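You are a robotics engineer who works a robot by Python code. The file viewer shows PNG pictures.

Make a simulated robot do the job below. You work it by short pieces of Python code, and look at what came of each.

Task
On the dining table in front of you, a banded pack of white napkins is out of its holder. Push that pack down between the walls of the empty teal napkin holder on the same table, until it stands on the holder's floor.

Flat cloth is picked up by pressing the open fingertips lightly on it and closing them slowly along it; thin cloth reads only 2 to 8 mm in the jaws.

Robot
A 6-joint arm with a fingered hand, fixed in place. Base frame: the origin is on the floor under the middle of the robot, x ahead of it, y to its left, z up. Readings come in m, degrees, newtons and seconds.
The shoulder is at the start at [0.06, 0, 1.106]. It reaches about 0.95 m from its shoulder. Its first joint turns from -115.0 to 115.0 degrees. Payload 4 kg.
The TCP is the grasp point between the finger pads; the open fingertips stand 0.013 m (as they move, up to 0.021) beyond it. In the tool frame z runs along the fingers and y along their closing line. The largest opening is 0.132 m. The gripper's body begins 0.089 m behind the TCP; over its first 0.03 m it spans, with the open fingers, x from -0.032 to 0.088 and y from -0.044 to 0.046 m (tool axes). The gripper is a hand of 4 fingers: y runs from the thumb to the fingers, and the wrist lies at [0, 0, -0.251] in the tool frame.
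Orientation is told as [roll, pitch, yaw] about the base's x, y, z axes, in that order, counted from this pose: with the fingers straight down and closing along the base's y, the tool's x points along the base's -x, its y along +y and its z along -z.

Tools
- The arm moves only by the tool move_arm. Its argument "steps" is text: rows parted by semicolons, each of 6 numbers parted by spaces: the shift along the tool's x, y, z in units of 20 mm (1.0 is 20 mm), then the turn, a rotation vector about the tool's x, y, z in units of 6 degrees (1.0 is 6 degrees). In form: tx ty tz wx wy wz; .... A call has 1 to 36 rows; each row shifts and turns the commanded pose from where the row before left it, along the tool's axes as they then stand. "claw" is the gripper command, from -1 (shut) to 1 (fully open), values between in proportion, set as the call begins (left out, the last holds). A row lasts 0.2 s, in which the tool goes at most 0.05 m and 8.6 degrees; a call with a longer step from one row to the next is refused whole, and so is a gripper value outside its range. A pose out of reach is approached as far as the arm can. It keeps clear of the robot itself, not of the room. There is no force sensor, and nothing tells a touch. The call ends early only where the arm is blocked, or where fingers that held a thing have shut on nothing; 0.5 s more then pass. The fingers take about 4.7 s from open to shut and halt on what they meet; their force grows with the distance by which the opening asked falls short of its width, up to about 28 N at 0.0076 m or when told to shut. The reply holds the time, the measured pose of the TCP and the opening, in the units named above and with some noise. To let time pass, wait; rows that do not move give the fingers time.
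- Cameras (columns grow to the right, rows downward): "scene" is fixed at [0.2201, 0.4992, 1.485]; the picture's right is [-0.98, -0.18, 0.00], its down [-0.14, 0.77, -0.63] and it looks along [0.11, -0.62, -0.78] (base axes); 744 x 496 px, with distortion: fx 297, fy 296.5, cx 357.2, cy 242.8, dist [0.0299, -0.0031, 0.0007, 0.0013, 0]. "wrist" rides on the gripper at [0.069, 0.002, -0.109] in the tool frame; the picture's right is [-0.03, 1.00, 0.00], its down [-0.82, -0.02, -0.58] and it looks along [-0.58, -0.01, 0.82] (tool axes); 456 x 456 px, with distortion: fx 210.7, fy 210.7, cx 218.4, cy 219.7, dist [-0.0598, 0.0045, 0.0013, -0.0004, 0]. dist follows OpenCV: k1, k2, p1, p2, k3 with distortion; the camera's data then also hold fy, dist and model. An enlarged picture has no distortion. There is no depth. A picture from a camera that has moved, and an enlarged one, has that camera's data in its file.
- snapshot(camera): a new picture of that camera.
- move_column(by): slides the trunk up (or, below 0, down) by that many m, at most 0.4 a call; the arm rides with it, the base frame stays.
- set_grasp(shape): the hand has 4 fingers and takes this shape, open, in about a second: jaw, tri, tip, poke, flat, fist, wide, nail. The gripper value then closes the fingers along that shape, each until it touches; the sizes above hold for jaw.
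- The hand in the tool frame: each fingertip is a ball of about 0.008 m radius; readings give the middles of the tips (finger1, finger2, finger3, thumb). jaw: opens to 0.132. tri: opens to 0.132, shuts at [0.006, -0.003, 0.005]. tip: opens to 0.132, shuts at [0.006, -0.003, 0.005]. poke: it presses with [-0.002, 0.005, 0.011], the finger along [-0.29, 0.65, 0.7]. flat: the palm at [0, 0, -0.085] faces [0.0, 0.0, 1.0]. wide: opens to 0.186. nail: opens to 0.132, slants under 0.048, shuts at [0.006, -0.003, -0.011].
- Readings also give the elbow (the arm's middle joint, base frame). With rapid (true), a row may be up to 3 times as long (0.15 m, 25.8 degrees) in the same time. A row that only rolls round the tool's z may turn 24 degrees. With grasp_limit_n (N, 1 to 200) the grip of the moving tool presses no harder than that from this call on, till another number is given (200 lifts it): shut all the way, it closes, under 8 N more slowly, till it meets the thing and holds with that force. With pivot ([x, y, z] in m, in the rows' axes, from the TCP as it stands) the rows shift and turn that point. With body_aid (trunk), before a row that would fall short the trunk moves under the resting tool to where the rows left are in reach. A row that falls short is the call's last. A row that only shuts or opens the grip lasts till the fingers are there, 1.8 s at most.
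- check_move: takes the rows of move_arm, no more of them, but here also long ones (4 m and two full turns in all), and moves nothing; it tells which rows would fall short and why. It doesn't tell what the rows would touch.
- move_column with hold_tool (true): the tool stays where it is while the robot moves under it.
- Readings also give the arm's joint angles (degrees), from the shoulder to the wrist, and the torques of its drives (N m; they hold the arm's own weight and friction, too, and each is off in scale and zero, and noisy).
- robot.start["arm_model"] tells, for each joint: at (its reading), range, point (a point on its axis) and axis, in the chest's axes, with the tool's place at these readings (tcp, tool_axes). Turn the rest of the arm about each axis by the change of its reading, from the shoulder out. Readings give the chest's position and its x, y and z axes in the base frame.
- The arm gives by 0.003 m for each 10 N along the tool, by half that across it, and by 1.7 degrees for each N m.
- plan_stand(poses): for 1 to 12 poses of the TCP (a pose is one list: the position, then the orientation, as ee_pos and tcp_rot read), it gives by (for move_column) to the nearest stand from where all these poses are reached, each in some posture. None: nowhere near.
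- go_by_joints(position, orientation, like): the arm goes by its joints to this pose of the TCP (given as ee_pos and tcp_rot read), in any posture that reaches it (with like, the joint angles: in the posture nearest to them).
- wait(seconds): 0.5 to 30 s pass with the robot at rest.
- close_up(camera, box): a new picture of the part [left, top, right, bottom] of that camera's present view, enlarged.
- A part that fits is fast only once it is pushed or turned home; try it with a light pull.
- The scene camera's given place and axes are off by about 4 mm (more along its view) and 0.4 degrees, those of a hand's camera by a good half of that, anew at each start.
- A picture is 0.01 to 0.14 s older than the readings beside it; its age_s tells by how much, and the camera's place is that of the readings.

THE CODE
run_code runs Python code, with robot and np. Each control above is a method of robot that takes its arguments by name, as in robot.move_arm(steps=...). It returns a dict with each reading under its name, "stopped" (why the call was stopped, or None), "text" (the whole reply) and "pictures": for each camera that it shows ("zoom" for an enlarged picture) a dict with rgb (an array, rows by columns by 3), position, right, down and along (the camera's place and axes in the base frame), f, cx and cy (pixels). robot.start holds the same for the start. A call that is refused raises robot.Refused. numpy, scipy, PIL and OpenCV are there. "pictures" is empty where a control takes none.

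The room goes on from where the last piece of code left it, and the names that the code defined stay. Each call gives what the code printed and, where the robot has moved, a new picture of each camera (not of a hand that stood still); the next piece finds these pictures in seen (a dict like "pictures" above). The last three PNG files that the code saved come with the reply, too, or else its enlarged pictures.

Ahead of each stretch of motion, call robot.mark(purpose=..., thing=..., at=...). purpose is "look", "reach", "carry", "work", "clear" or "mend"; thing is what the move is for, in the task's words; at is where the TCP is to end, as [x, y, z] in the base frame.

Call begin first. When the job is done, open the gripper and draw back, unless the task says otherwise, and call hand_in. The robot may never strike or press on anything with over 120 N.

Request:
begin()

```text
The code runs in /workdir/runs/start0.
clock: 0.0
ee_pos: [0.5572, -0.0001, 1.0429]
tcp_rot: [0.0, 0.0, 0.0]
opening: 0.1318
shape: jaw
fingertips: [[0.0173, 0.0736, 0.0048], [-0.0187, 0.0739, 0.0055], [-0.0186, -0.0741, 0.0051], [0.0173, -0.0744, 0.0046]]
joint angles: [0.1, 29.7, 0.0, 93.2, 0.0, 57.1, -90.1]
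joint torques: [0.31, -17.91, -0.44, -6.66, 0.09, 0.07, 0.05]
elbow: [0.2864, 0.0004, 1.4235]
trunk travel left (down, up): [-0.813, 0.177]
chest position: [0.0013, -0.001, 1.1056]
chest axes: [[1.0, 0.0, 0.0], [0.0, 1.0, 0.0], [0.0, 0.0, 1.0]]
at 0 s; pictures: scene, wrist
```

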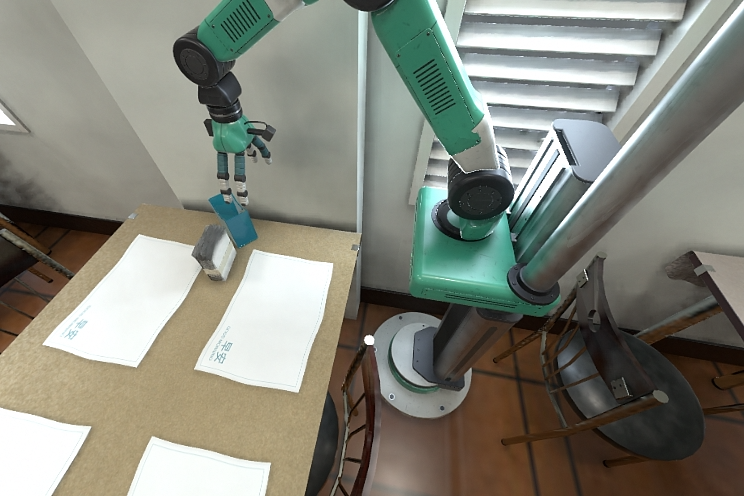

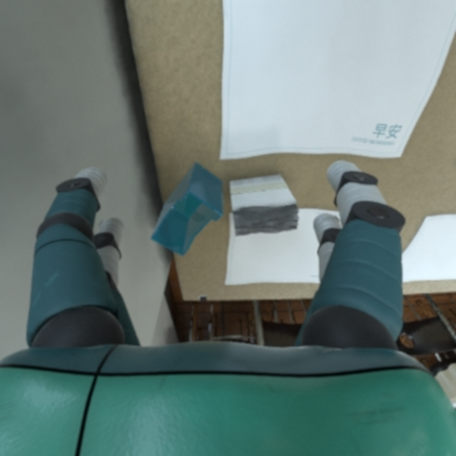

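```python
print(robot.start.keys())
for k,v in robot.start['pictures'].items():
    print(k,{a:b for a,b in v.items() if a!='rgb'})
print(robot.start['arm_model'])
from PIL import Image
z1=robot.close_up(camera='scene',box=[175,180,285,290])
z2=robot.close_up(camera='wrist',box=[140,150,250,260])
z3=robot.close_up(camera='wrist',box=[215,155,315,255])
for z in (z1,z2,z3):
    p=z['pictures']['zoom']; print(p['rgb'].shape,{a:b for a,b in p.items() if a!='rgb'})
```

```text
dict_keys(['stopped', 'text', 'clock', 'ee_pos', 'tcp_rot', 'opening', 'shape', 'fingertips', 'joint angles', 'joint torques', 'elbow', 'trunk travel left (down, up)', 'chest position', 'chest axes', 'pictures', 'arm_model'])
scene {'position': array([0.2201, 0.4992, 1.485 ]), 'right': array([-0.9842, -0.177 ,  0.    ]), 'down': array([-0.1377,  0.7655, -0.6285]), 'along': array([ 0.1113, -0.6186, -0.7778]), 'f': 297.0, 'cx': 357.2, 'cy': 242.8, 'fy': 296.5, 'dist': array([ 0.0299, -0.0031,  0.0007,  0.0013,  0.    ]), 'model': 'radial', 'age_s': 0.074}
wrist {'position': array([0.4882, 0.0034, 1.1521]), 'right': array([ 0.0267,  0.9997, -0.0013]), 'down': array([ 0.8156, -0.021 ,  0.5781]), 'along': array([ 0.578 , -0.0165, -0.8159]), 'f': 210.7, 'cx': 218.4, 'cy': 219.7, 'fy': 210.7, 'dist': array([-0.0598,  0.0045,  0.0013, -0.0004,  0.    ]), 'model': 'radial', 'age_s': 0.02}
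{'at': [0.07, 29.69, 0.0, 93.21, -0.01, 57.09, -90.06], 'range': [[-112.0, 112.0], [-18.0, 155.0], [0.0, 0.0], [2.0, 147.0], [-164.0, 164.0], [-115.0, 115.0], [-172.0, 172.0]], 'point': [[0.06, 0.0, -0.1], [0.06, 0.0, 0.0], [0.1179, -0.0001, 0.1016], [0.2855, -0.0003, 0.3202], [0.3864, -0.0004, 0.2993], [0.5577, -0.0006, 0.1884], [0.5577, -0.0006, 0.1184]], 'axis': [[0.0, 0.0, -1.0], [0.0011, 1.0, 0.0], [0.0, 0.0, 0.0], [0.0011, 1.0, 0.0], [0.8396, -0.001, -0.5432], [0.0011, 1.0, -0.0001], [0.0, -0.0001, -1.0]], 'slides': [False, False, False, False, False, False, False], 'tcp': [0.5578, -0.0006, -0.0629], 'tool_axes': [[-1.0, 0.0, 0.0], [0.0, 1.0, -0.0001], [0.0, -0.0001, -1.0]]}
(500, 744, 3) {'position': array([0.2201, 0.4992, 1.485 ]), 'right': array([-0.9842, -0.177 ,  0.    ]), 'down': array([-0.1377,  0.7655, -0.6285]), 'along': array([ 0.1113, -0.6186, -0.7778]), 'f': 1351.9, 'cx': 947.3, 'cy': 285.6, 'age_s': 0.074}
(456, 456, 3) {'position': array([0.4882, 0.0034, 1.1521]), 'right': array([ 0.0267,  0.9997, -0.0013]), 'down': array([ 0.8156, -0.021 ,  0.5781]), 'along': array([ 0.578 , -0.0165, -0.8159]), 'f': 861.7, 'cx': 325.4, 'cy': 289.7, 'age_s': 0.02}
(456, 456, 3) {'position': array([0.4882, 0.0034, 1.1521]), 'right': array([ 0.0267,  0.9997, -0.0013]), 'down': array([ 0.8156, -0.021 ,  0.5781]), 'along': array([ 0.578 , -0.0165, -0.8159]), 'f': 942.1, 'cx': 15.0, 'cy': 295.7, 'age_s': 0.02}
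at 0 s; pictures: 002_zoom.png, 003_zoom.png, 004_zoom.png
```

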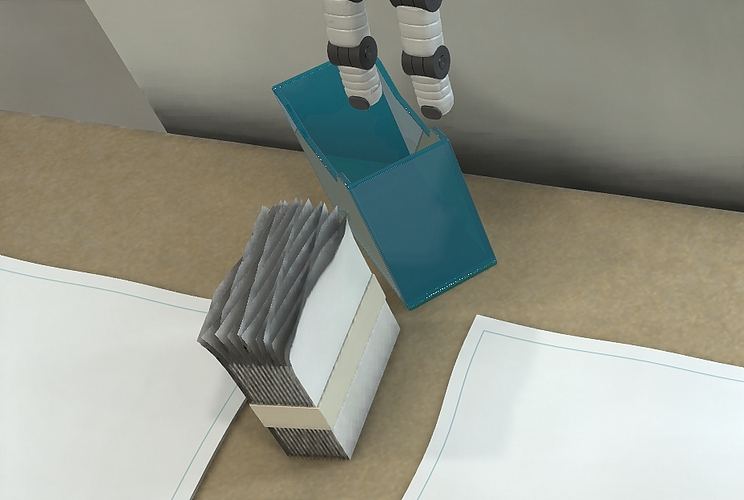

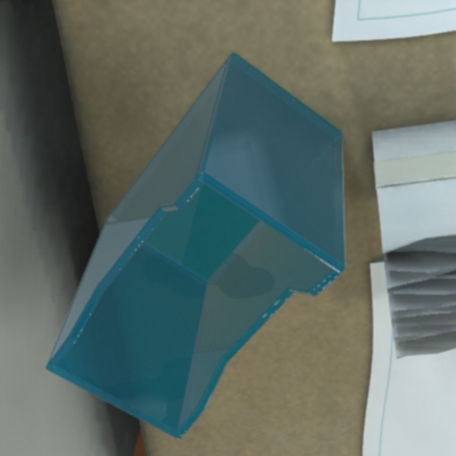

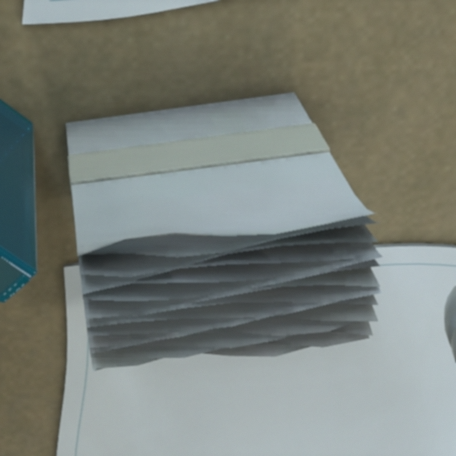

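```python
Z={}
def zoom(name,cam,box):
    p=robot.close_up(camera=cam,box=box)['pictures']['zoom']; Z[name]=p
    print(name,p['rgb'].shape,p['f'],p['cx'],p['cy'])
    return p
Z['s1']=z1['pictures']['zoom'];Z['wh']=z2['pictures']['zoom'];Z['wp']=z3['pictures']['zoom']
zoom('sh','scene',[195,188,275,255])
zoom('sp','scene',[175,218,255,288])
import cv2
def save(name,p,scale=2,grid=True,crop=None):
    im=p['rgb'] if isinstance(p,dict) else p
    x0=y0=0
    if crop: x0,y0,x1,y1=crop; im=im[y0:y1,x0:x1]
    im=cv2.resize(np.ascontiguousarray(im),None,fx=scale,fy=scale,interpolation=cv2.INTER_CUBIC)
    Image.fromarray(im).save(name+'.png')
```

```text
sh (500, 744, 3) 2219.1 1280.4 409.0
sp (500, 744, 3) 2124.8 1382.5 177.4
at 0 s; pictures: 005_zoom.png, 006_zoom.png
```

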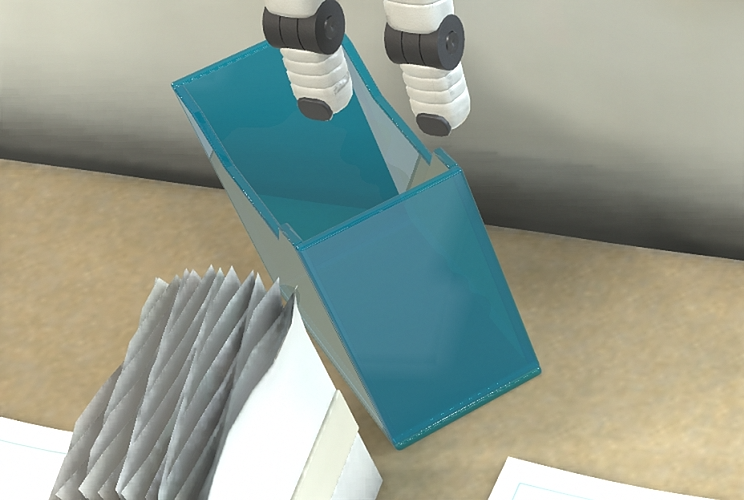

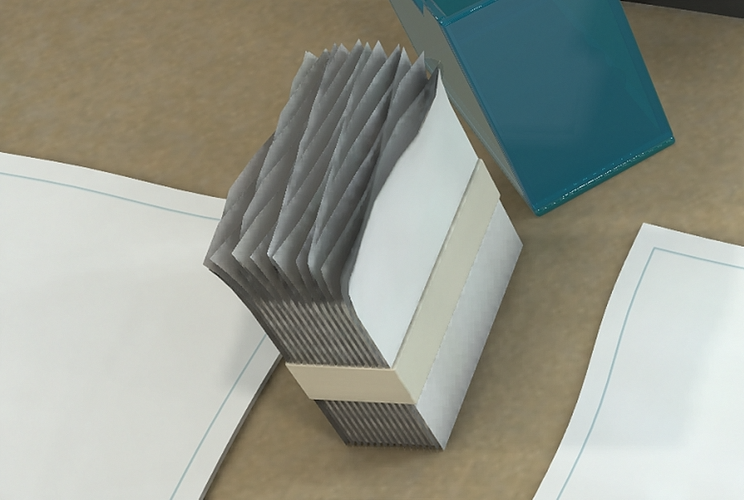

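```python
def ray(p,uv):
    u,v=uv
    if 'dist' in p:
        K=np.array([[p['f'],0,p['cx']],[0,p.get('fy',p['f']),p['cy']],[0,0,1]])
        x,y=cv2.undistortPoints(np.array([[[u,v]]],float),K,np.array(p['dist']))[0,0]
    else: x,y=(u-p['cx'])/p['f'],(v-p['cy'])/p['f']
    d=x*np.array(p['right'])+y*np.array(p['down'])+np.array(p['along'])
    return np.array(p['position']),d/np.linalg.norm(d)
def tri(*obs):
    A=np.zeros((3,3));b=np.zeros(3);R=[ray(p,uv) for p,uv in obs]
    for o,d in R:
        M=np.eye(3)-np.outer(d,d);A+=M;b+=M@o
    X=np.linalg.solve(A,b)
    return X,[float(np.linalg.norm(np.cross(X-o,d))) for o,d in R]
def onz(p,uv,z):
    o,d=ray(p,uv);return o+d*(z-o[2])/d[2]
def proj(p,X):
    d=np.array(X)-p['position'];c=np.array([d@p['right'],d@p['down'],d@p['along']])
    if 'dist' in p:
        K=np.array([[p['f'],0,p['cx']],[0,p.get('fy',p['f']),p['cy']],[0,0,1]])
        return cv2.projectPoints(c[None],np.zeros(3),np.zeros(3),K,np.array(p['dist']))[0][0,0]
    return np.array([p['cx']+p['f']*c[0]/c[2],p['cy']+p['f']*c[1]/c[2]])
np.set_printoptions(precision=4,suppress=True)
H={}
for n,a,b in [('topN+',(299,247),(343,270)),('topN-',(461,168),(202,175)),('botN+',(398,449),(342,133)),('botN-',(541,372),(233,53)),('topF+',(173,84),(181,437))]:
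    H[n],e=tri((Z['sh'],a),(Z['wh'],b));print(n,H[n],np.array(e))
P={}
for n,a,b in [('botN+',(444,450),(294,93)),('botN-',(523,245),(67,123)),('topN+',(349,280),(373,215)),('topN-',(439,68),(79,255)),('topF+',(204,264),(370,337)),('topF-',(306,52),(95,369)),('bandtop+',(392,370),(329,150)),('bandbot+',(414,403),(316,124)),('bandtop-',(480,159),(71,183)),('bandbot-',(499,198),(69,156))]:
    P[n],e=tri((Z['sp'],a),(Z['wp'],b));print(n,P[n],np.array(e))
```

```text
topN+ [0.6782 0.0052 0.8769] [0.0035 0.0035]
topN- [ 0.6347 -0.0442  0.8784] [0.0034 0.0034]
botN+ [0.6765 0.0071 0.7579] [0.0039 0.0039]
botN- [ 0.634  -0.0432  0.7585] [0.0039 0.0039]
topF+ [ 0.7699 -0.0704  0.874 ] [0.0037 0.0037]
botN+ [0.6645 0.124  0.7564] [0.0035 0.0035]
botN- [0.6766 0.0225 0.757 ] [0.0038 0.0038]
topN+ [0.6601 0.1231 0.8705] [0.0029 0.0029]
topN- [0.6752 0.0214 0.869 ] [0.0031 0.0031]
topF+ [0.7098 0.1296 0.8762] [0.0031 0.0031]
topF- [0.7249 0.0277 0.8743] [0.0037 0.0037]
bandtop+ [0.6644 0.1242 0.8134] [0.0036 0.0036]
bandbot+ [0.6635 0.1246 0.7916] [0.0037 0.0037]
bandtop- [0.677  0.0215 0.8133] [0.0038 0.0038]
bandbot- [0.6773 0.0219 0.7883] [0.0037 0.0037]
at 0 s; pictures: none, as the robot has not moved
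```

```python
p=zoom('wh2','wrist',[148,190,226,258])
save('a',p,2)
p=zoom('sh2','scene',[205,192,255,226])
save('b',p,1.5)
p=zoom('shand','scene',[185,100,295,210])
save('c',p,1.5)
```

```text
wh2 (456, 456, 3) 1222.4 411.6 202.9
sh2 (500, 744, 3) 4375.2 2237.6 747.3
shand (500, 744, 3) 1357.9 904.1 649.5
at 0 s; pictures: a.png, b.png, c.png
```

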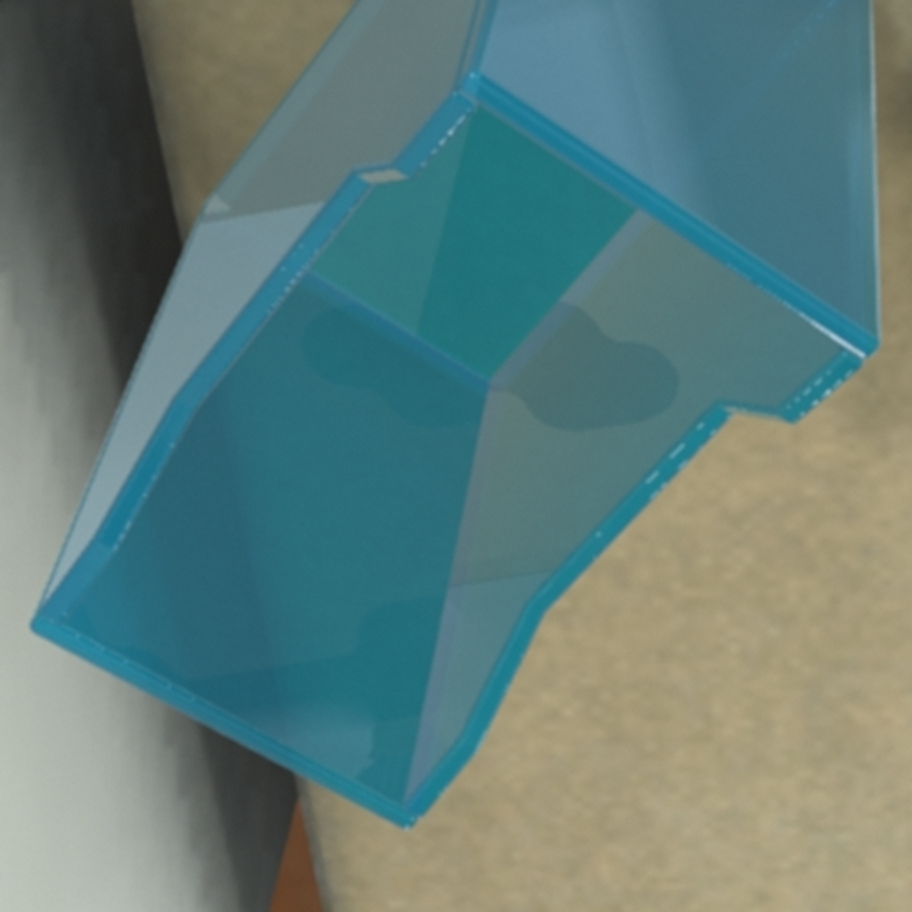

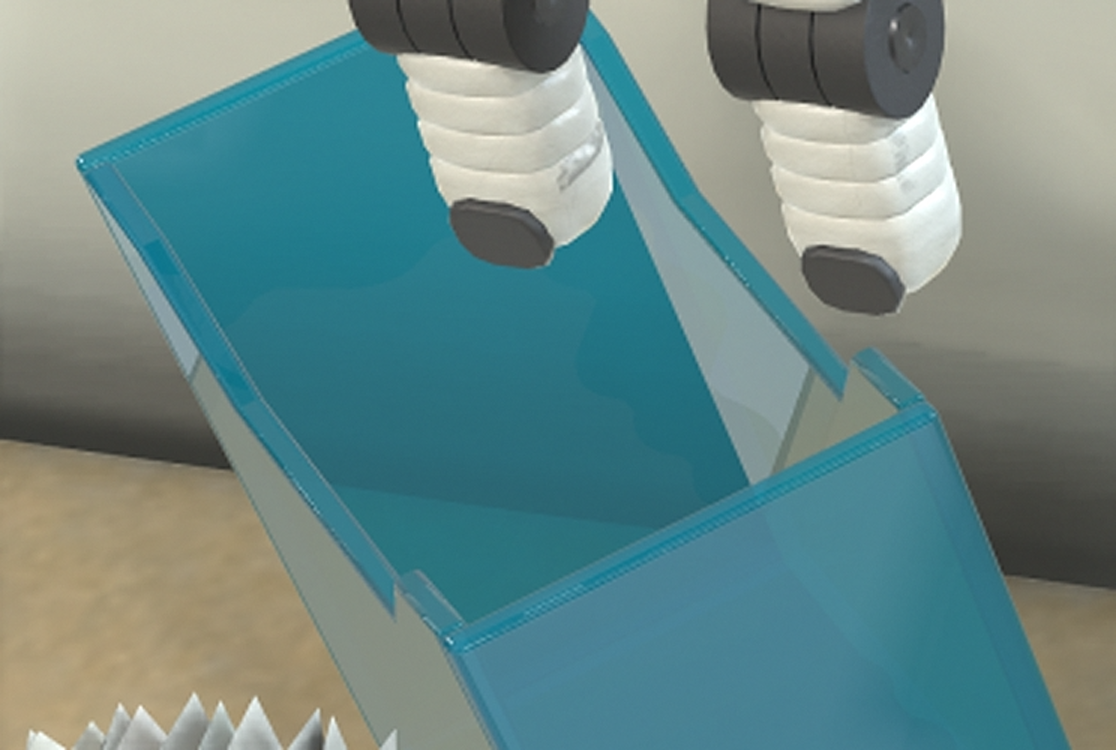

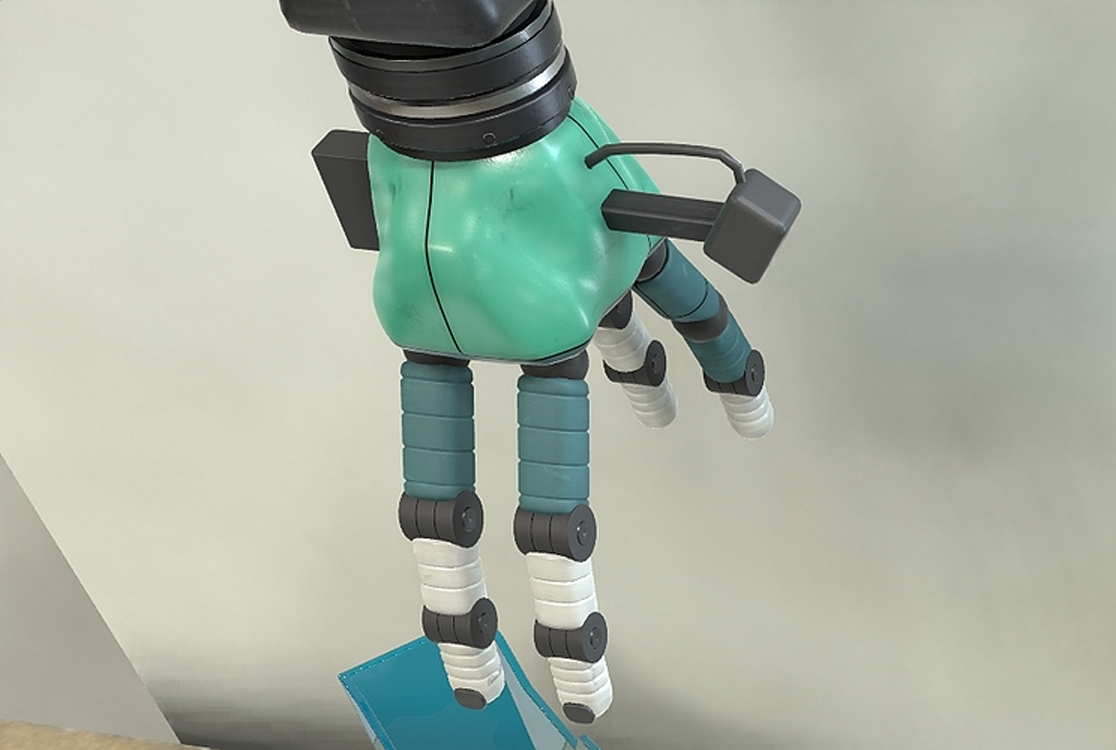

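```python
s=lambda u,v,k:((u+.5)/k-.5,(v+.5)/k-.5)
E={}
for n,a,b in [('+0',(460,645),(870,350)),('+1',(410,576),(788,415)),('+2',(393,600),(725,408)),('+3',(245,405),(535,607)),('+4',(155,245),(470,745)),('+5',(85,162),(410,822)),('-0',(930,408),(472,78)),('-1',(865,354),(400,170)),('-2',(843,385),(360,177)),('-3',(690,200),(180,405)),('-4',(610,50),(110,545))]:
    E[n],e=tri((Z['sh2'],s(*a,1.5)),(Z['wh2'],s(*b,2)))
    u=np.array([np.cos(np.radians(-40.5)),np.sin(np.radians(-40.5)),0]);w=np.array([-u[1],u[0],0])
    d=E[n]-E['+0'];print(n,E[n],np.array([d@u,d@w,d[2]]),np.array(e))
from scipy.spatial.transform import Rotation as Rot
R0=np.diag([-1.,1,-1])
def Rof(rpy): return Rot.from_euler('xyz',rpy,degrees=True).as_matrix()@R0
st=robot.start
tips=np.array(st['ee_pos'])+np.array(st['fingertips'])@Rof(st['tcp_rot']).T
def draw(name,p,pts=(),lines=(),scale=2,rad=None):
    im=cv2.resize(np.ascontiguousarray(p['rgb']),None,fx=scale,fy=scale,interpolation=cv2.INTER_CUBIC)
    f=lambda X:tuple(int(round(((c+.5)*scale-.5)*16)) for c in proj(p,X))
    for X in pts:
        r=3 if rad is None else rad*p['f']*scale/((np.array(X)-p['position'])@p['along'])
        cv2.circle(im,f(X),int(r*16),(255,0,0),1,cv2.LINE_AA,4)
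        cv2.circle(im,f(X),16,(255,0,0),1,cv2.LINE_AA,4)
    for A,B in lines: cv2.line(im,f(A),f(B),(255,0,0),1,cv2.LINE_AA,4)
    Image.fromarray(im).save(name+'.png')
p=zoom('stips','scene',[210,135,290,210])
draw('a',p,tips,rad=0.008)
draw('b',st['pictures']['wrist'],tips,rad=0.008)
```

```text
+0 [0.6783 0.0046 0.876 ] [0. 0. 0.] [0.0032 0.0032]
+1 [ 0.6912 -0.0071  0.8737] [ 0.0174 -0.0006 -0.0023] [0.0036 0.0036]
+2 [ 0.7039 -0.0171  0.8558] [ 0.0336  0.0001 -0.0202] [0.0048 0.0048]
+3 [ 0.744  -0.0503  0.8521] [ 0.0856  0.0009 -0.0239] [0.004 0.004]
+4 [ 0.7554 -0.06    0.8709] [ 0.1006  0.0009 -0.0051] [0.0033 0.0033]
+5 [ 0.7704 -0.0713  0.8728] [ 0.1193  0.0021 -0.0032] [0.0036 0.0036]
-0 [ 0.6348 -0.0444  0.8782] [-0.0012 -0.0655  0.0022] [0.0038 0.0038]
-1 [ 0.6505 -0.0563  0.8736] [ 0.0184 -0.0644 -0.0025] [0.0038 0.0038]
-2 [ 0.6622 -0.0656  0.8564] [ 0.0334 -0.0639 -0.0197] [0.0047 0.0047]
-3 [ 0.7027 -0.0999  0.8518] [ 0.0864 -0.0637 -0.0242] [0.0037 0.0037]
-4 [ 0.7133 -0.1085  0.8705] [ 0.1001 -0.0633 -0.0055] [0.0026 0.0026]
stips (500, 744, 3) 1983.6 1084.5 718.4
at 0 s; pictures: a.png, b.png
```

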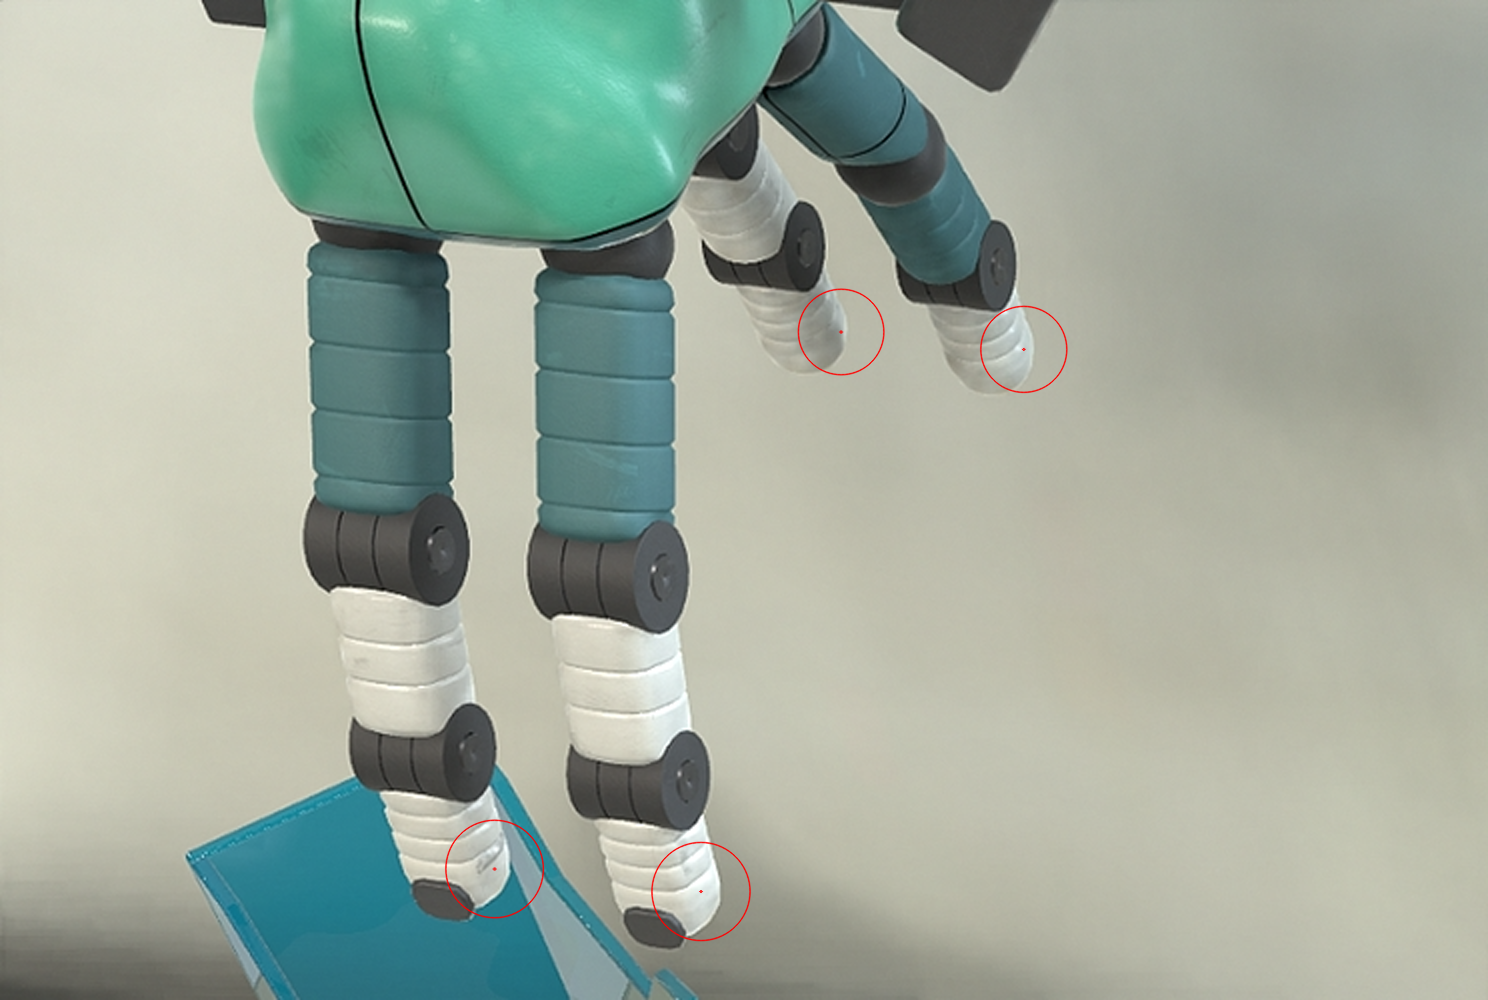

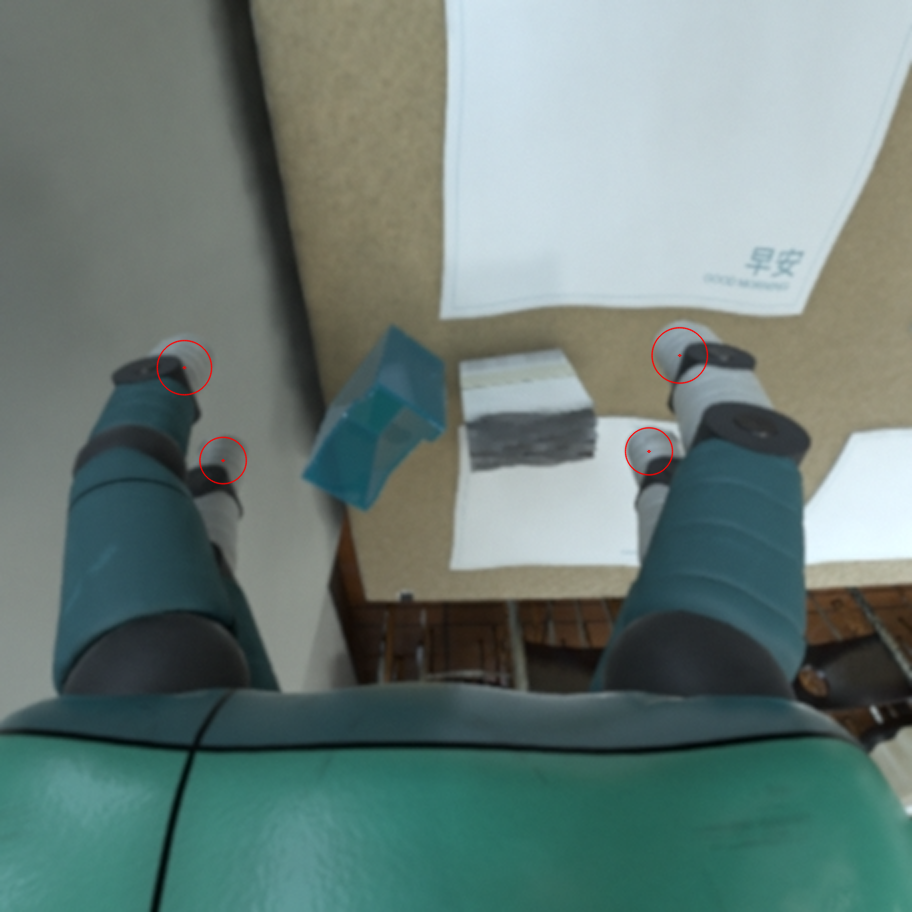

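```python
from scipy.optimize import least_squares
for k,p in Z.items():
    p['cam']='scene' if k[0]=='s' else 'wrist'
def corr(p,c):
    q=dict(p);B=np.stack([p['right'],p['down'],p['along']],1)
    q['position']=np.array(p['position'])+B@c[:3]
    B2=B@Rot.from_rotvec(c[3:]).as_matrix()
    q['right'],q['down'],q['along']=B2.T
    return q
def hp(h,a,b,c,zt):  # a along (-1 near,+1 far), b across(+1 = +y side), c 0..1
    x,y,th,L,W,Hh=h
    u=np.array([np.cos(th),np.sin(th),0]);w=np.array([-u[1],u[0],0])
    return np.array([x,y,zt])+a*L/2*u+b*W/2*w+np.array([0,0,c*Hh])
OBS=[]
for (a,b,c),su,wu in [((-1,1,1),(299,247),(345,270)),((-1,-1,1),(462,167),(202,173)),((-1,1,0),(398,450),(342,133)),((-1,-1,0),(542,373),(233,52)),((1,1,1),(172,83),(181,438))]:
    OBS+= [('h',(a,b,c),Z['sh'],su),('h',(a,b,c),Z['wh'],wu)]
OBS+=[('h',(1,-1,1),Z['wh'],(46,368))]
# pack: long dir at -83 deg: a=+1 is -y end; b=+1 is +x side
for abc,su,wu in [((-1,-1,0),(444,450),(294,93)),((1,-1,0),(523,245),(67,123))]:
    OBS+= [('p',abc,Z['sp'],su),('p',abc,Z['wp'],wu)]
OBS+=[('p',(-1,1,0),Z['sp'],(347,445))]
for X,uv in zip(tips,[(668,895),(457,868),(803,330),(989,350)]):
    OBS.append(('x',X,Z['stips'],s(*uv,2)))
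FREE=[[(Z['sp'],a),(Z['wp'],b)] for a,b in [((349,280),(373,215)),((439,68),(79,255)),((204,264),(370,337)),((306,52),(95,369)),((392,370),(329,150)),((414,403),(316,124)),((480,159),(71,183)),((499,198),(69,156))]]
def res(v):
    cs,cw,zt,h,pk=v[:6],v[6:12],v[12],v[13:19],np.r_[v[19:24],0.1]
    C=lambda p:corr(p,cs if p['cam']=='scene' else cw)
    r=[]
    for t,a,p,uv in OBS:
        X=a if t=='x' else hp(h if t=='h' else pk,*a,zt)
        o,d=ray(C(p),uv);r+=list(np.cross(X-o,d)/(0.001 if t=='x' else 0.0006))
    for ob in FREE:
        ob=[(C(p),uv) for p,uv in ob];X,_=tri(*ob)
        for p,uv in ob:
            o,d=ray(p,uv);r+=list(np.cross(X-o,d)/0.0008)
    r+=list(cs/np.array([.003,.003,.006,.005,.005,.005]))+list(cw/np.array([.0015,.0015,.003,.003,.003,.003]))
    return np.array(r)
v0=np.r_[np.zeros(12),0.757,0.703,-0.058,np.radians(-40.5),.119,.066,.119,0.69,0.075,np.radians(-83),.102,.04]
def fit():
    global V
    so=least_squares(res,v0,x_scale=0.01);V=so.x
    sd=np.sqrt(np.diag(np.linalg.inv(so.jac.T@so.jac)))
    print('cost',so.cost,len(so.fun),'\nscene',V[:6],'wrist',V[6:12],'zt',V[12],sd[12])
    print('holder',V[13:19],np.degrees(V[15]),sd[13:19]);print('pack',V[19:24],np.degrees(V[21]),sd[19:24])
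    return so
so=fit()
C=lambda p:corr(p,V[:6] if p['cam']=='scene' else V[6:12])
for ob in FREE: print(tri(*[(C(p),uv) for p,uv in ob]))
S0=dict(st['pictures']['scene'],cam='scene');W0=dict(st['pictures']['wrist'],cam='wrist')
for uv in [(0,160),(220,190),(490,226),(743,259)]: print('edge',onz(C(Z['sh']),uv,V[12]))
```

```text
cost 3.7792945384382985 120 
scene [ 0.0004 -0.0004  0.0008  0.0003  0.0071 -0.0003] wrist [-0.0003  0.0006 -0.0015 -0.0005 -0.0008 -0.001 ] zt 0.7581415295424331 0.003474241311354577
holder [ 0.6955 -0.0571 -0.6996  0.1156  0.066   0.1223] -40.083169281609536 [0.0021 0.002  0.0042 0.0012 0.0006 0.0012]
pack [ 0.6857  0.0738 -1.4515  0.102   0.039 ] -83.16625336142592 [0.0022 0.0016 0.0067 0.0009 0.0009]
(array([0.6558, 0.1213, 0.8724]), [0.0003296122789634816, 0.00032961227896338084])
(array([0.6702, 0.0204, 0.8715]), [0.0003435726033091313, 0.0003435726033091636])
(array([0.7046, 0.1277, 0.8786]), [5.527437143168693e-05, 5.5274371431633036e-05])
(array([0.7187, 0.0268, 0.8777]), [0.00027888014950578775, 0.00027888014950582136])
(array([0.6602, 0.1224, 0.8151]), [0.0001563295261959693, 0.00015632952619581405])
(array([0.6593, 0.1227, 0.7932]), [0.0002011708048348192, 0.00020117080483475882])
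(array([0.6724, 0.0202, 0.8152]), [0.00014019025736099325, 0.0001401902573612921])
(array([0.6728, 0.0204, 0.7901]), [7.176335394464398e-05, 7.176335394460753e-05])
edge [ 0.9236 -0.1217  0.7581]
edge [ 0.8152 -0.1217  0.7581]
edge [ 0.6855 -0.1222  0.7581]
edge [ 0.5672 -0.1231  0.7581]
at 0 s; pictures: none, as the robot has not moved
```

```python
for uv in [(60,227),(110,235),(380,305),(700,360)]: print('wall foot',onz(C(S0),uv,0))
CMD=[np.array(st['ee_pos']),Rof(st['tcp_rot'])]
def rows_for(poses,start=None):
    p,R=start or CMD;out=[]
    for q,Q in poses:
        t=R.T@(q-p)/0.02;w=Rot.from_matrix(R.T@Q).as_rotvec(degrees=True)/6
        out.append(' '.join('%.4f'%x for x in np.r_[t,w]));p,R=q,Q
    return '; '.join(out)
def ease(n):
    t=np.arange(1,n+1)/n
    return 0.5*t+0.5*(3*t*t-2*t**3)
def line(pos,rpy,n,start=None,via=None):
    p,R=start or CMD;Q=Rof(rpy);w=Rot.from_matrix(R.T@Q).as_rotvec();pos=np.array(pos,float)
    f=(lambda t:p+(pos-p)*t) if via is None else (lambda t:(1-t)**2*p+2*t*(1-t)*np.array(via)+t*t*pos)
    return [(f(t),R@Rot.from_rotvec(w*t).as_matrix()) for t in ease(n)]
def go(poses,**kw):
    global CMD,last
    last=robot.move_arm(steps=rows_for(poses),**kw)
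    CMD=list(poses[-1]);print(last['text']);print('cmd',CMD[0])
    return last
pre=line([0.6857,0.0738,0.925],[0,0,-83.2],14,via=[0.67,0.065,1.02])
a=pre+line([0.6857,0.0738,0.86],[0,0,-83.2],1,pre[-1])
a+=line([0.6857,0.0738,1.01],[0,0,-83.2],1,a[-1]);a+=line([0.6955,-0.0571,1.01],[0,0,-40.1],1,a[-1]);a+=line([0.6955,-0.0571,0.87],[0,0,-40.1],1,a[-1])
print(robot.check_move(steps=rows_for(a))['text'])
print(rows_for(pre))
```

```text
wall foot [ 2.3497 -0.4741  0.    ]
wall foot [ 1.9944 -0.4684  0.    ]
wall foot [ 0.2199 -0.2746  0.    ]
wall foot [-1.3102 -0.268   0.    ]
every row is in reach
fingertips at the last pose, as now bent (base frame): [[0.73, 0.011, 0.865], [0.757, -0.012, 0.865], [0.662, -0.126, 0.865], [0.635, -0.102, 0.865]]
-0.4761 0.2747 0.1051 0.0000 0.0000 0.5963; -0.5718 0.3793 0.1573 0.0000 0.0000 0.7782; -0.6076 0.4786 0.2177 0.0000 0.0000 0.9298; -0.5873 0.5630 0.2851 0.0000 0.0000 1.0511; -0.5203 0.6220 0.3568 0.0000 0.0000 1.1421; -0.4211 0.6466 0.4286 0.0000 0.0000 1.2027; -0.3071 0.6329 0.4957 0.0000 0.0000 1.2330; -0.1952 0.5829 0.5527 0.0000 0.0000 1.2330; -0.0994 0.5044 0.5940 0.0000 0.0000 1.2027; -0.0285 0.4090 0.6143 0.0000 0.0000 1.1421; 0.0152 0.3097 0.6086 0.0000 0.0000 1.0511; 0.0346 0.2178 0.5729 0.0000 0.0000 0.9298; 0.0364 0.1411 0.5044 0.0000 0.0000 0.7782; 0.0286 0.0830 0.4019 0.0000 0.0000 0.5963
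at 0 s; pictures: scene, wrist
```

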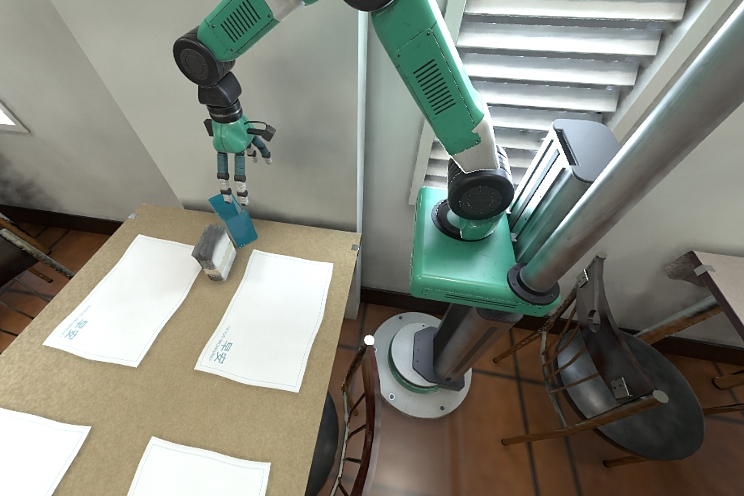

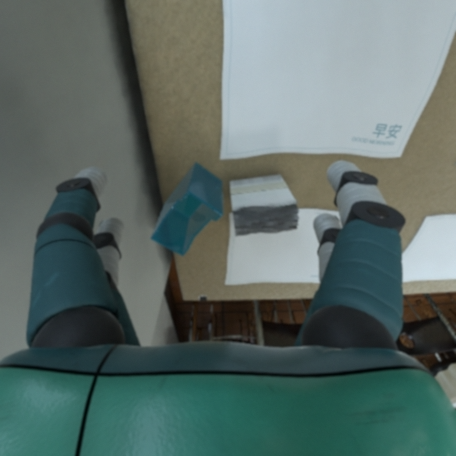

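```python
robot.mark(purpose='reach',thing='banded pack of white napkins',at=[0.6857,0.0738,0.86])
r=go(pre,claw=0.25)
def grab(name,cam,box):
    p=zoom(name,cam,box);p['cam']=cam;return p
```

```text
clock: 3.4
ee_pos: [0.6851, 0.074, 0.9249]
tcp_rot: [0.1, -0.1, -83.1]
opening: 0.0813
shape: jaw
fingertips: [[0.0179, 0.0488, 0.0051], [-0.0178, 0.049, 0.0056], [-0.0182, -0.0484, 0.0045], [0.0177, -0.0487, 0.0046]]
joint angles: [-6.8, 57.3, 0.0, 61.0, -0.2, 61.6, 0.1]
joint torques: [-0.44, -24.89, -0.16, -6.68, 0.13, 0.13, 0.01]
elbow: [0.4057, 0.0408, 1.2859]
joints allow a turn about the tool's z of: [170.0, -170.0]
trunk travel left (down, up): [-0.813, 0.177]
chest position: [0.001, -0.0011, 1.1056]
chest axes: [[1.0, 0.0, 0.0003], [0.0, 1.0, 0.0001], [-0.0003, -0.0001, 1.0]]
cmd [0.6857 0.0738 0.925 ]
at 3 s; pictures: scene, wrist
```

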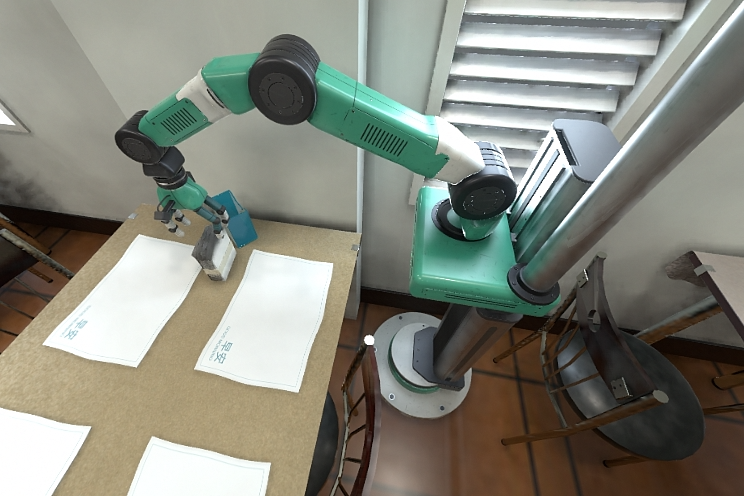

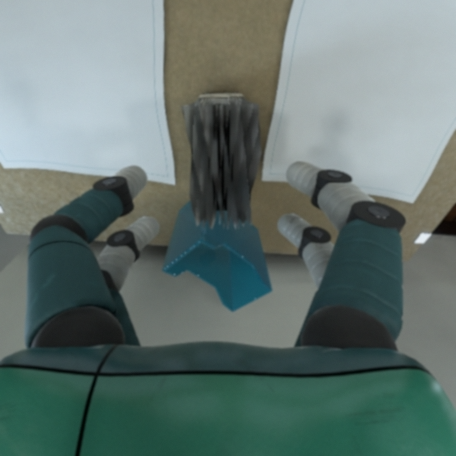

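```python
def box(h,zt):
    L=[]
    for c in (0,1):
        q=[hp(h,a,b,c,zt) for a,b in ((-1,-1),(-1,1),(1,1),(1,-1))]
        L+=[(q[i],q[(i+1)%4]) for i in range(4)]
    L+=[(hp(h,a,b,0,zt),hp(h,a,b,1,zt)) for a in(-1,1) for b in (-1,1)]
    return L
r1=last
p=grab('w1h','wrist',[155,190,285,320]);save('a',p,2)
for abc in [(-1,1,1),(-1,-1,1),(1,1,1),(1,-1,1),(-1,-1,0)]: print(abc,(proj(C(p),hp(V[13:19],*abc,V[12]))+.5)*2-.5)
p=grab('w1p','wrist',[145,82,300,237]);draw('b',C(p),lines=box(np.r_[V[19:24],0.057],V[12]))
tp=lambda r:np.array(r['ee_pos'])+np.array(r['fingertips'])@Rof(r['tcp_rot']).T
p=grab('s1','scene',[150,180,270,285]);draw('c',C(p),tp(r1),rad=0.008)
```

```text
w1h (456, 456, 3) 725.6 222.1 103.6
(-1, 1, 1) [303.5146 360.9772]
(-1, -1, 1) [ 25.5911 579.5396]
(1, 1, 1) [795.4717 716.7627]
(1, -1, 1) [517.7967 863.8864]
(-1, -1, 0) [151.2226 157.711 ]
w1p (456, 456, 3) 597.3 215.4 406.3
s1 (500, 744, 3) 1416.0 1068.0 299.2
at 3 s; pictures: a.png, b.png, c.png
```

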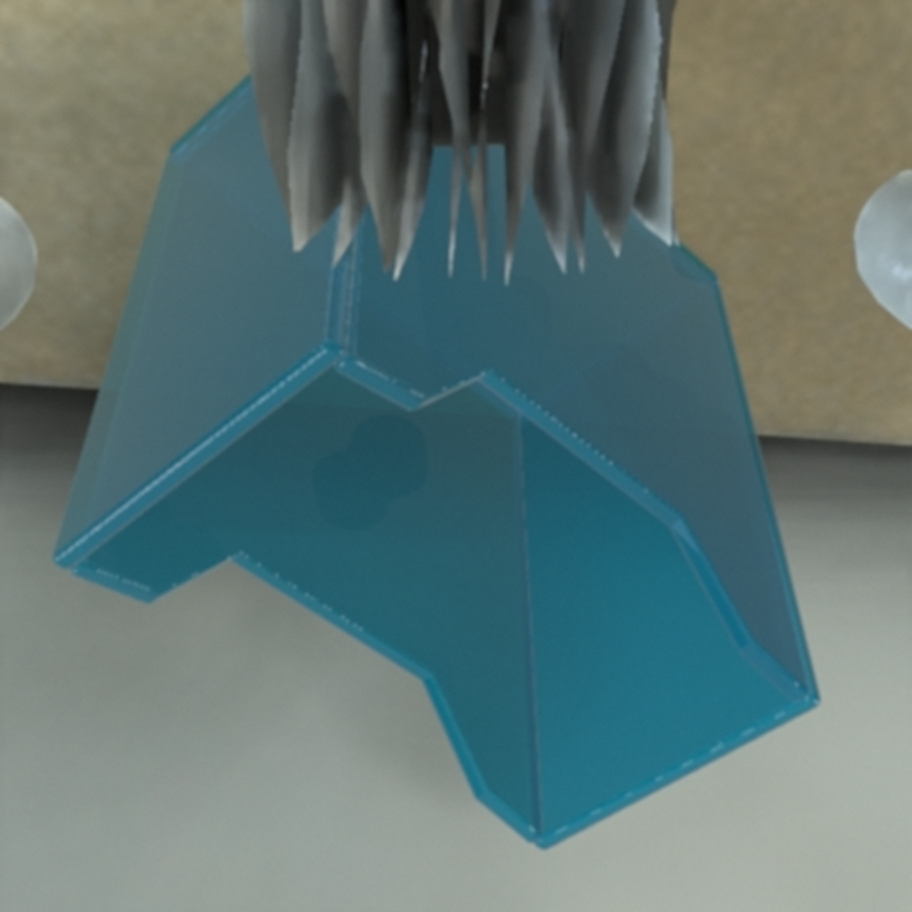

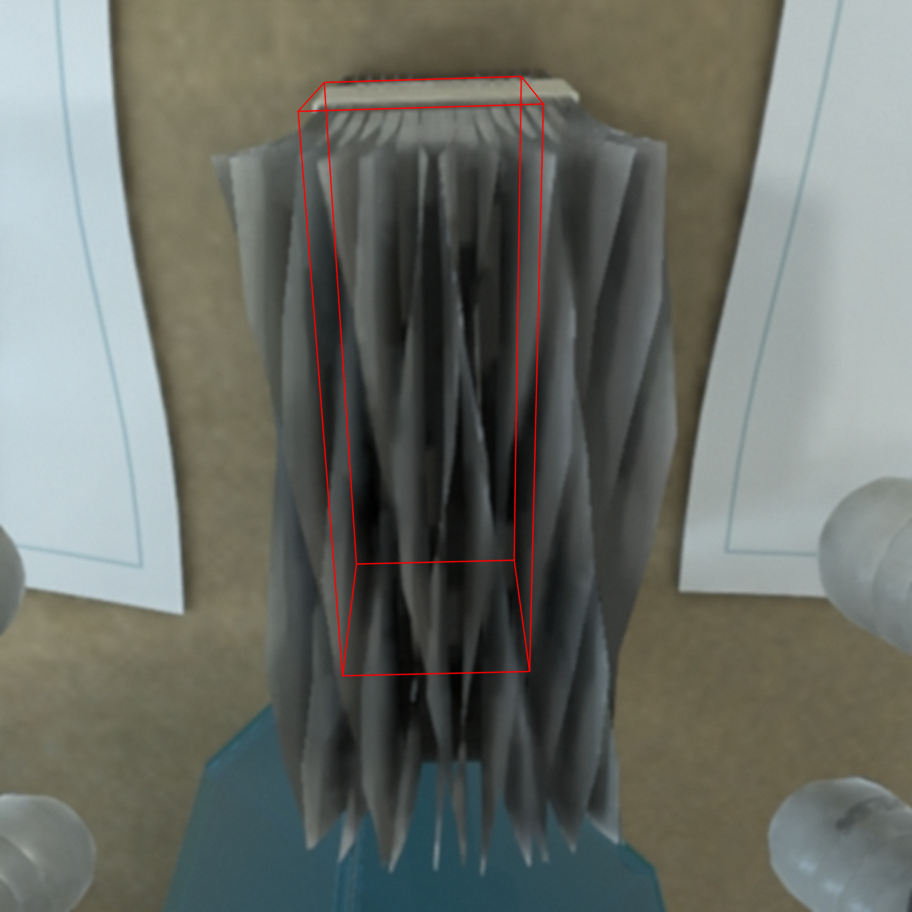

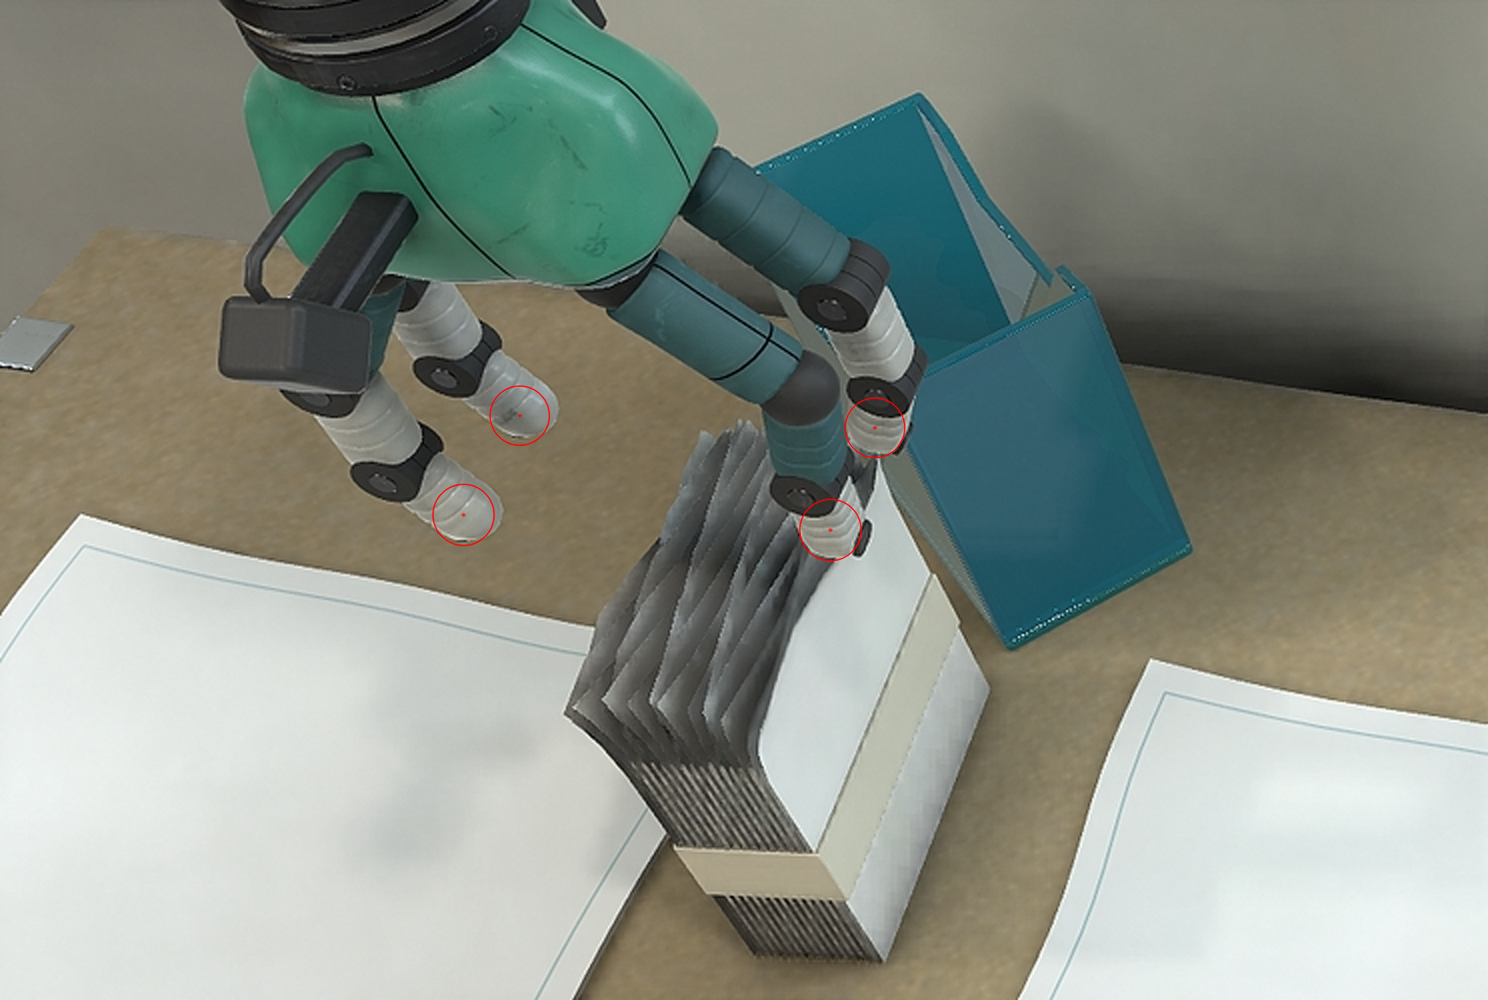

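```python
for abc,uv in [((-1,1,1),(330,345)),((-1,-1,1),(52,560)),((1,1,1),(821,702)),((1,-1,1),(545,850)),((-1,-1,0),(170,150)),((1,1,0),(718,275))]:
    OBS.append(('h',abc,Z['w1h'],s(*uv,2)))
OBS.append(('h',(1,-1,1),Z['s1'],s(920,92,2)))
for X,uv in zip(tp(r1),[(469,511),(525,409),(877,426),(832,530)]): OBS.append(('x',X,Z['s1'],s(*uv,2)))
FREE[4].append((Z['w1p'],s(313,103,2)));FREE[5].append((Z['w1p'],s(325,86,2)))
FREE.append([(Z['s1'],s(675,847,2)),(Z['w1p'],s(579,97,2))])
FREE.append([(Z['s1'],s(707,893,2)),(Z['w1p'],s(563,79,2))])
FREE.append([(Z['s1'],s(1151,659,2)),(Z['w1p'],s(183,614,2)),(Z['wp'],(22,24))])
FREE.append([(Z['s1'],s(82,514,2)),(Z['w1p'],s(679,591,2)),(Z['wp'],(64,267))])
so=fit()
for ob in FREE: 
    X,e=tri(*[(C(p),uv) for p,uv in ob]);print(X,np.array(e))
def onplane(p,uv,X0,n):
    o,d=ray(p,uv);return o+d*((X0-o)@n)/(d@n)
pk=np.r_[V[19:24],0.1];up=np.array([np.cos(pk[2]),np.sin(pk[2]),0])
print('firm top',onplane(C(Z['w1p']),s(450,761,2),hp(pk,1,0,0,V[12]),up),onplane(C(Z['s1']),s(700,768,2),hp(pk,-1,0,0,V[12]),up))
draw('a',C(Z['w1h']),lines=box(V[13:19],V[12]))
draw('b',C(Z['w1p']),lines=box(np.r_[V[19:24],0.057],V[12]))
draw('c',C(Z['s1']),lines=box(V[13:19],V[12])+box(np.r_[V[19:24],0.092],V[12]))
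```

```text
cost 10910.115827879878 189 
scene [-0.0223 -0.0123  0.1573  0.0137 -0.0561 -0.0001] wrist [ 0.0036  0.014   0.0209 -0.0138 -0.0021 -0.0198] zt 0.7960399833022596 0.0009567528052193435
holder [ 0.7023 -0.049  -0.6774  0.102   0.0563  0.0989] -38.813657126238816 [0.0003 0.0004 0.0037 0.0005 0.0004 0.0006]
pack [ 0.6864  0.0635 -1.4252  0.0856  0.0302] -81.66039034510193 [0.0006 0.0005 0.0079 0.0006 0.0008]
[0.6532 0.1059 0.8999] [0.0054 0.0054]
[0.6726 0.0201 0.8935] [0.0045 0.0045]
[0.6932 0.1117 0.9067] [0.0058 0.0058]
[0.712  0.0266 0.9016] [0.0049 0.0049]
[0.6656 0.1039 0.8447] [0.0053 0.006  0.0055]
[0.6655 0.104  0.826 ] [0.0048 0.0058 0.0055]
[0.6756 0.0195 0.8463] [0.0024 0.0024]
[0.6764 0.0195 0.8254] [0.0019 0.0019]
[0.7042 0.1023 0.8341] [0.0024 0.0024]
[0.7035 0.1032 0.8165] [0.0021 0.0021]
[0.6409 0.0002 0.7945] [0.0007 0.0027 0.003 ]
[0.7286 0.0644 0.9134] [0.0765 0.0135 0.0686]
firm top [0.6974 0.0219 0.8767] [0.672  0.1047 0.879 ]
at 3 s; pictures: a.png, b.png, c.png
```

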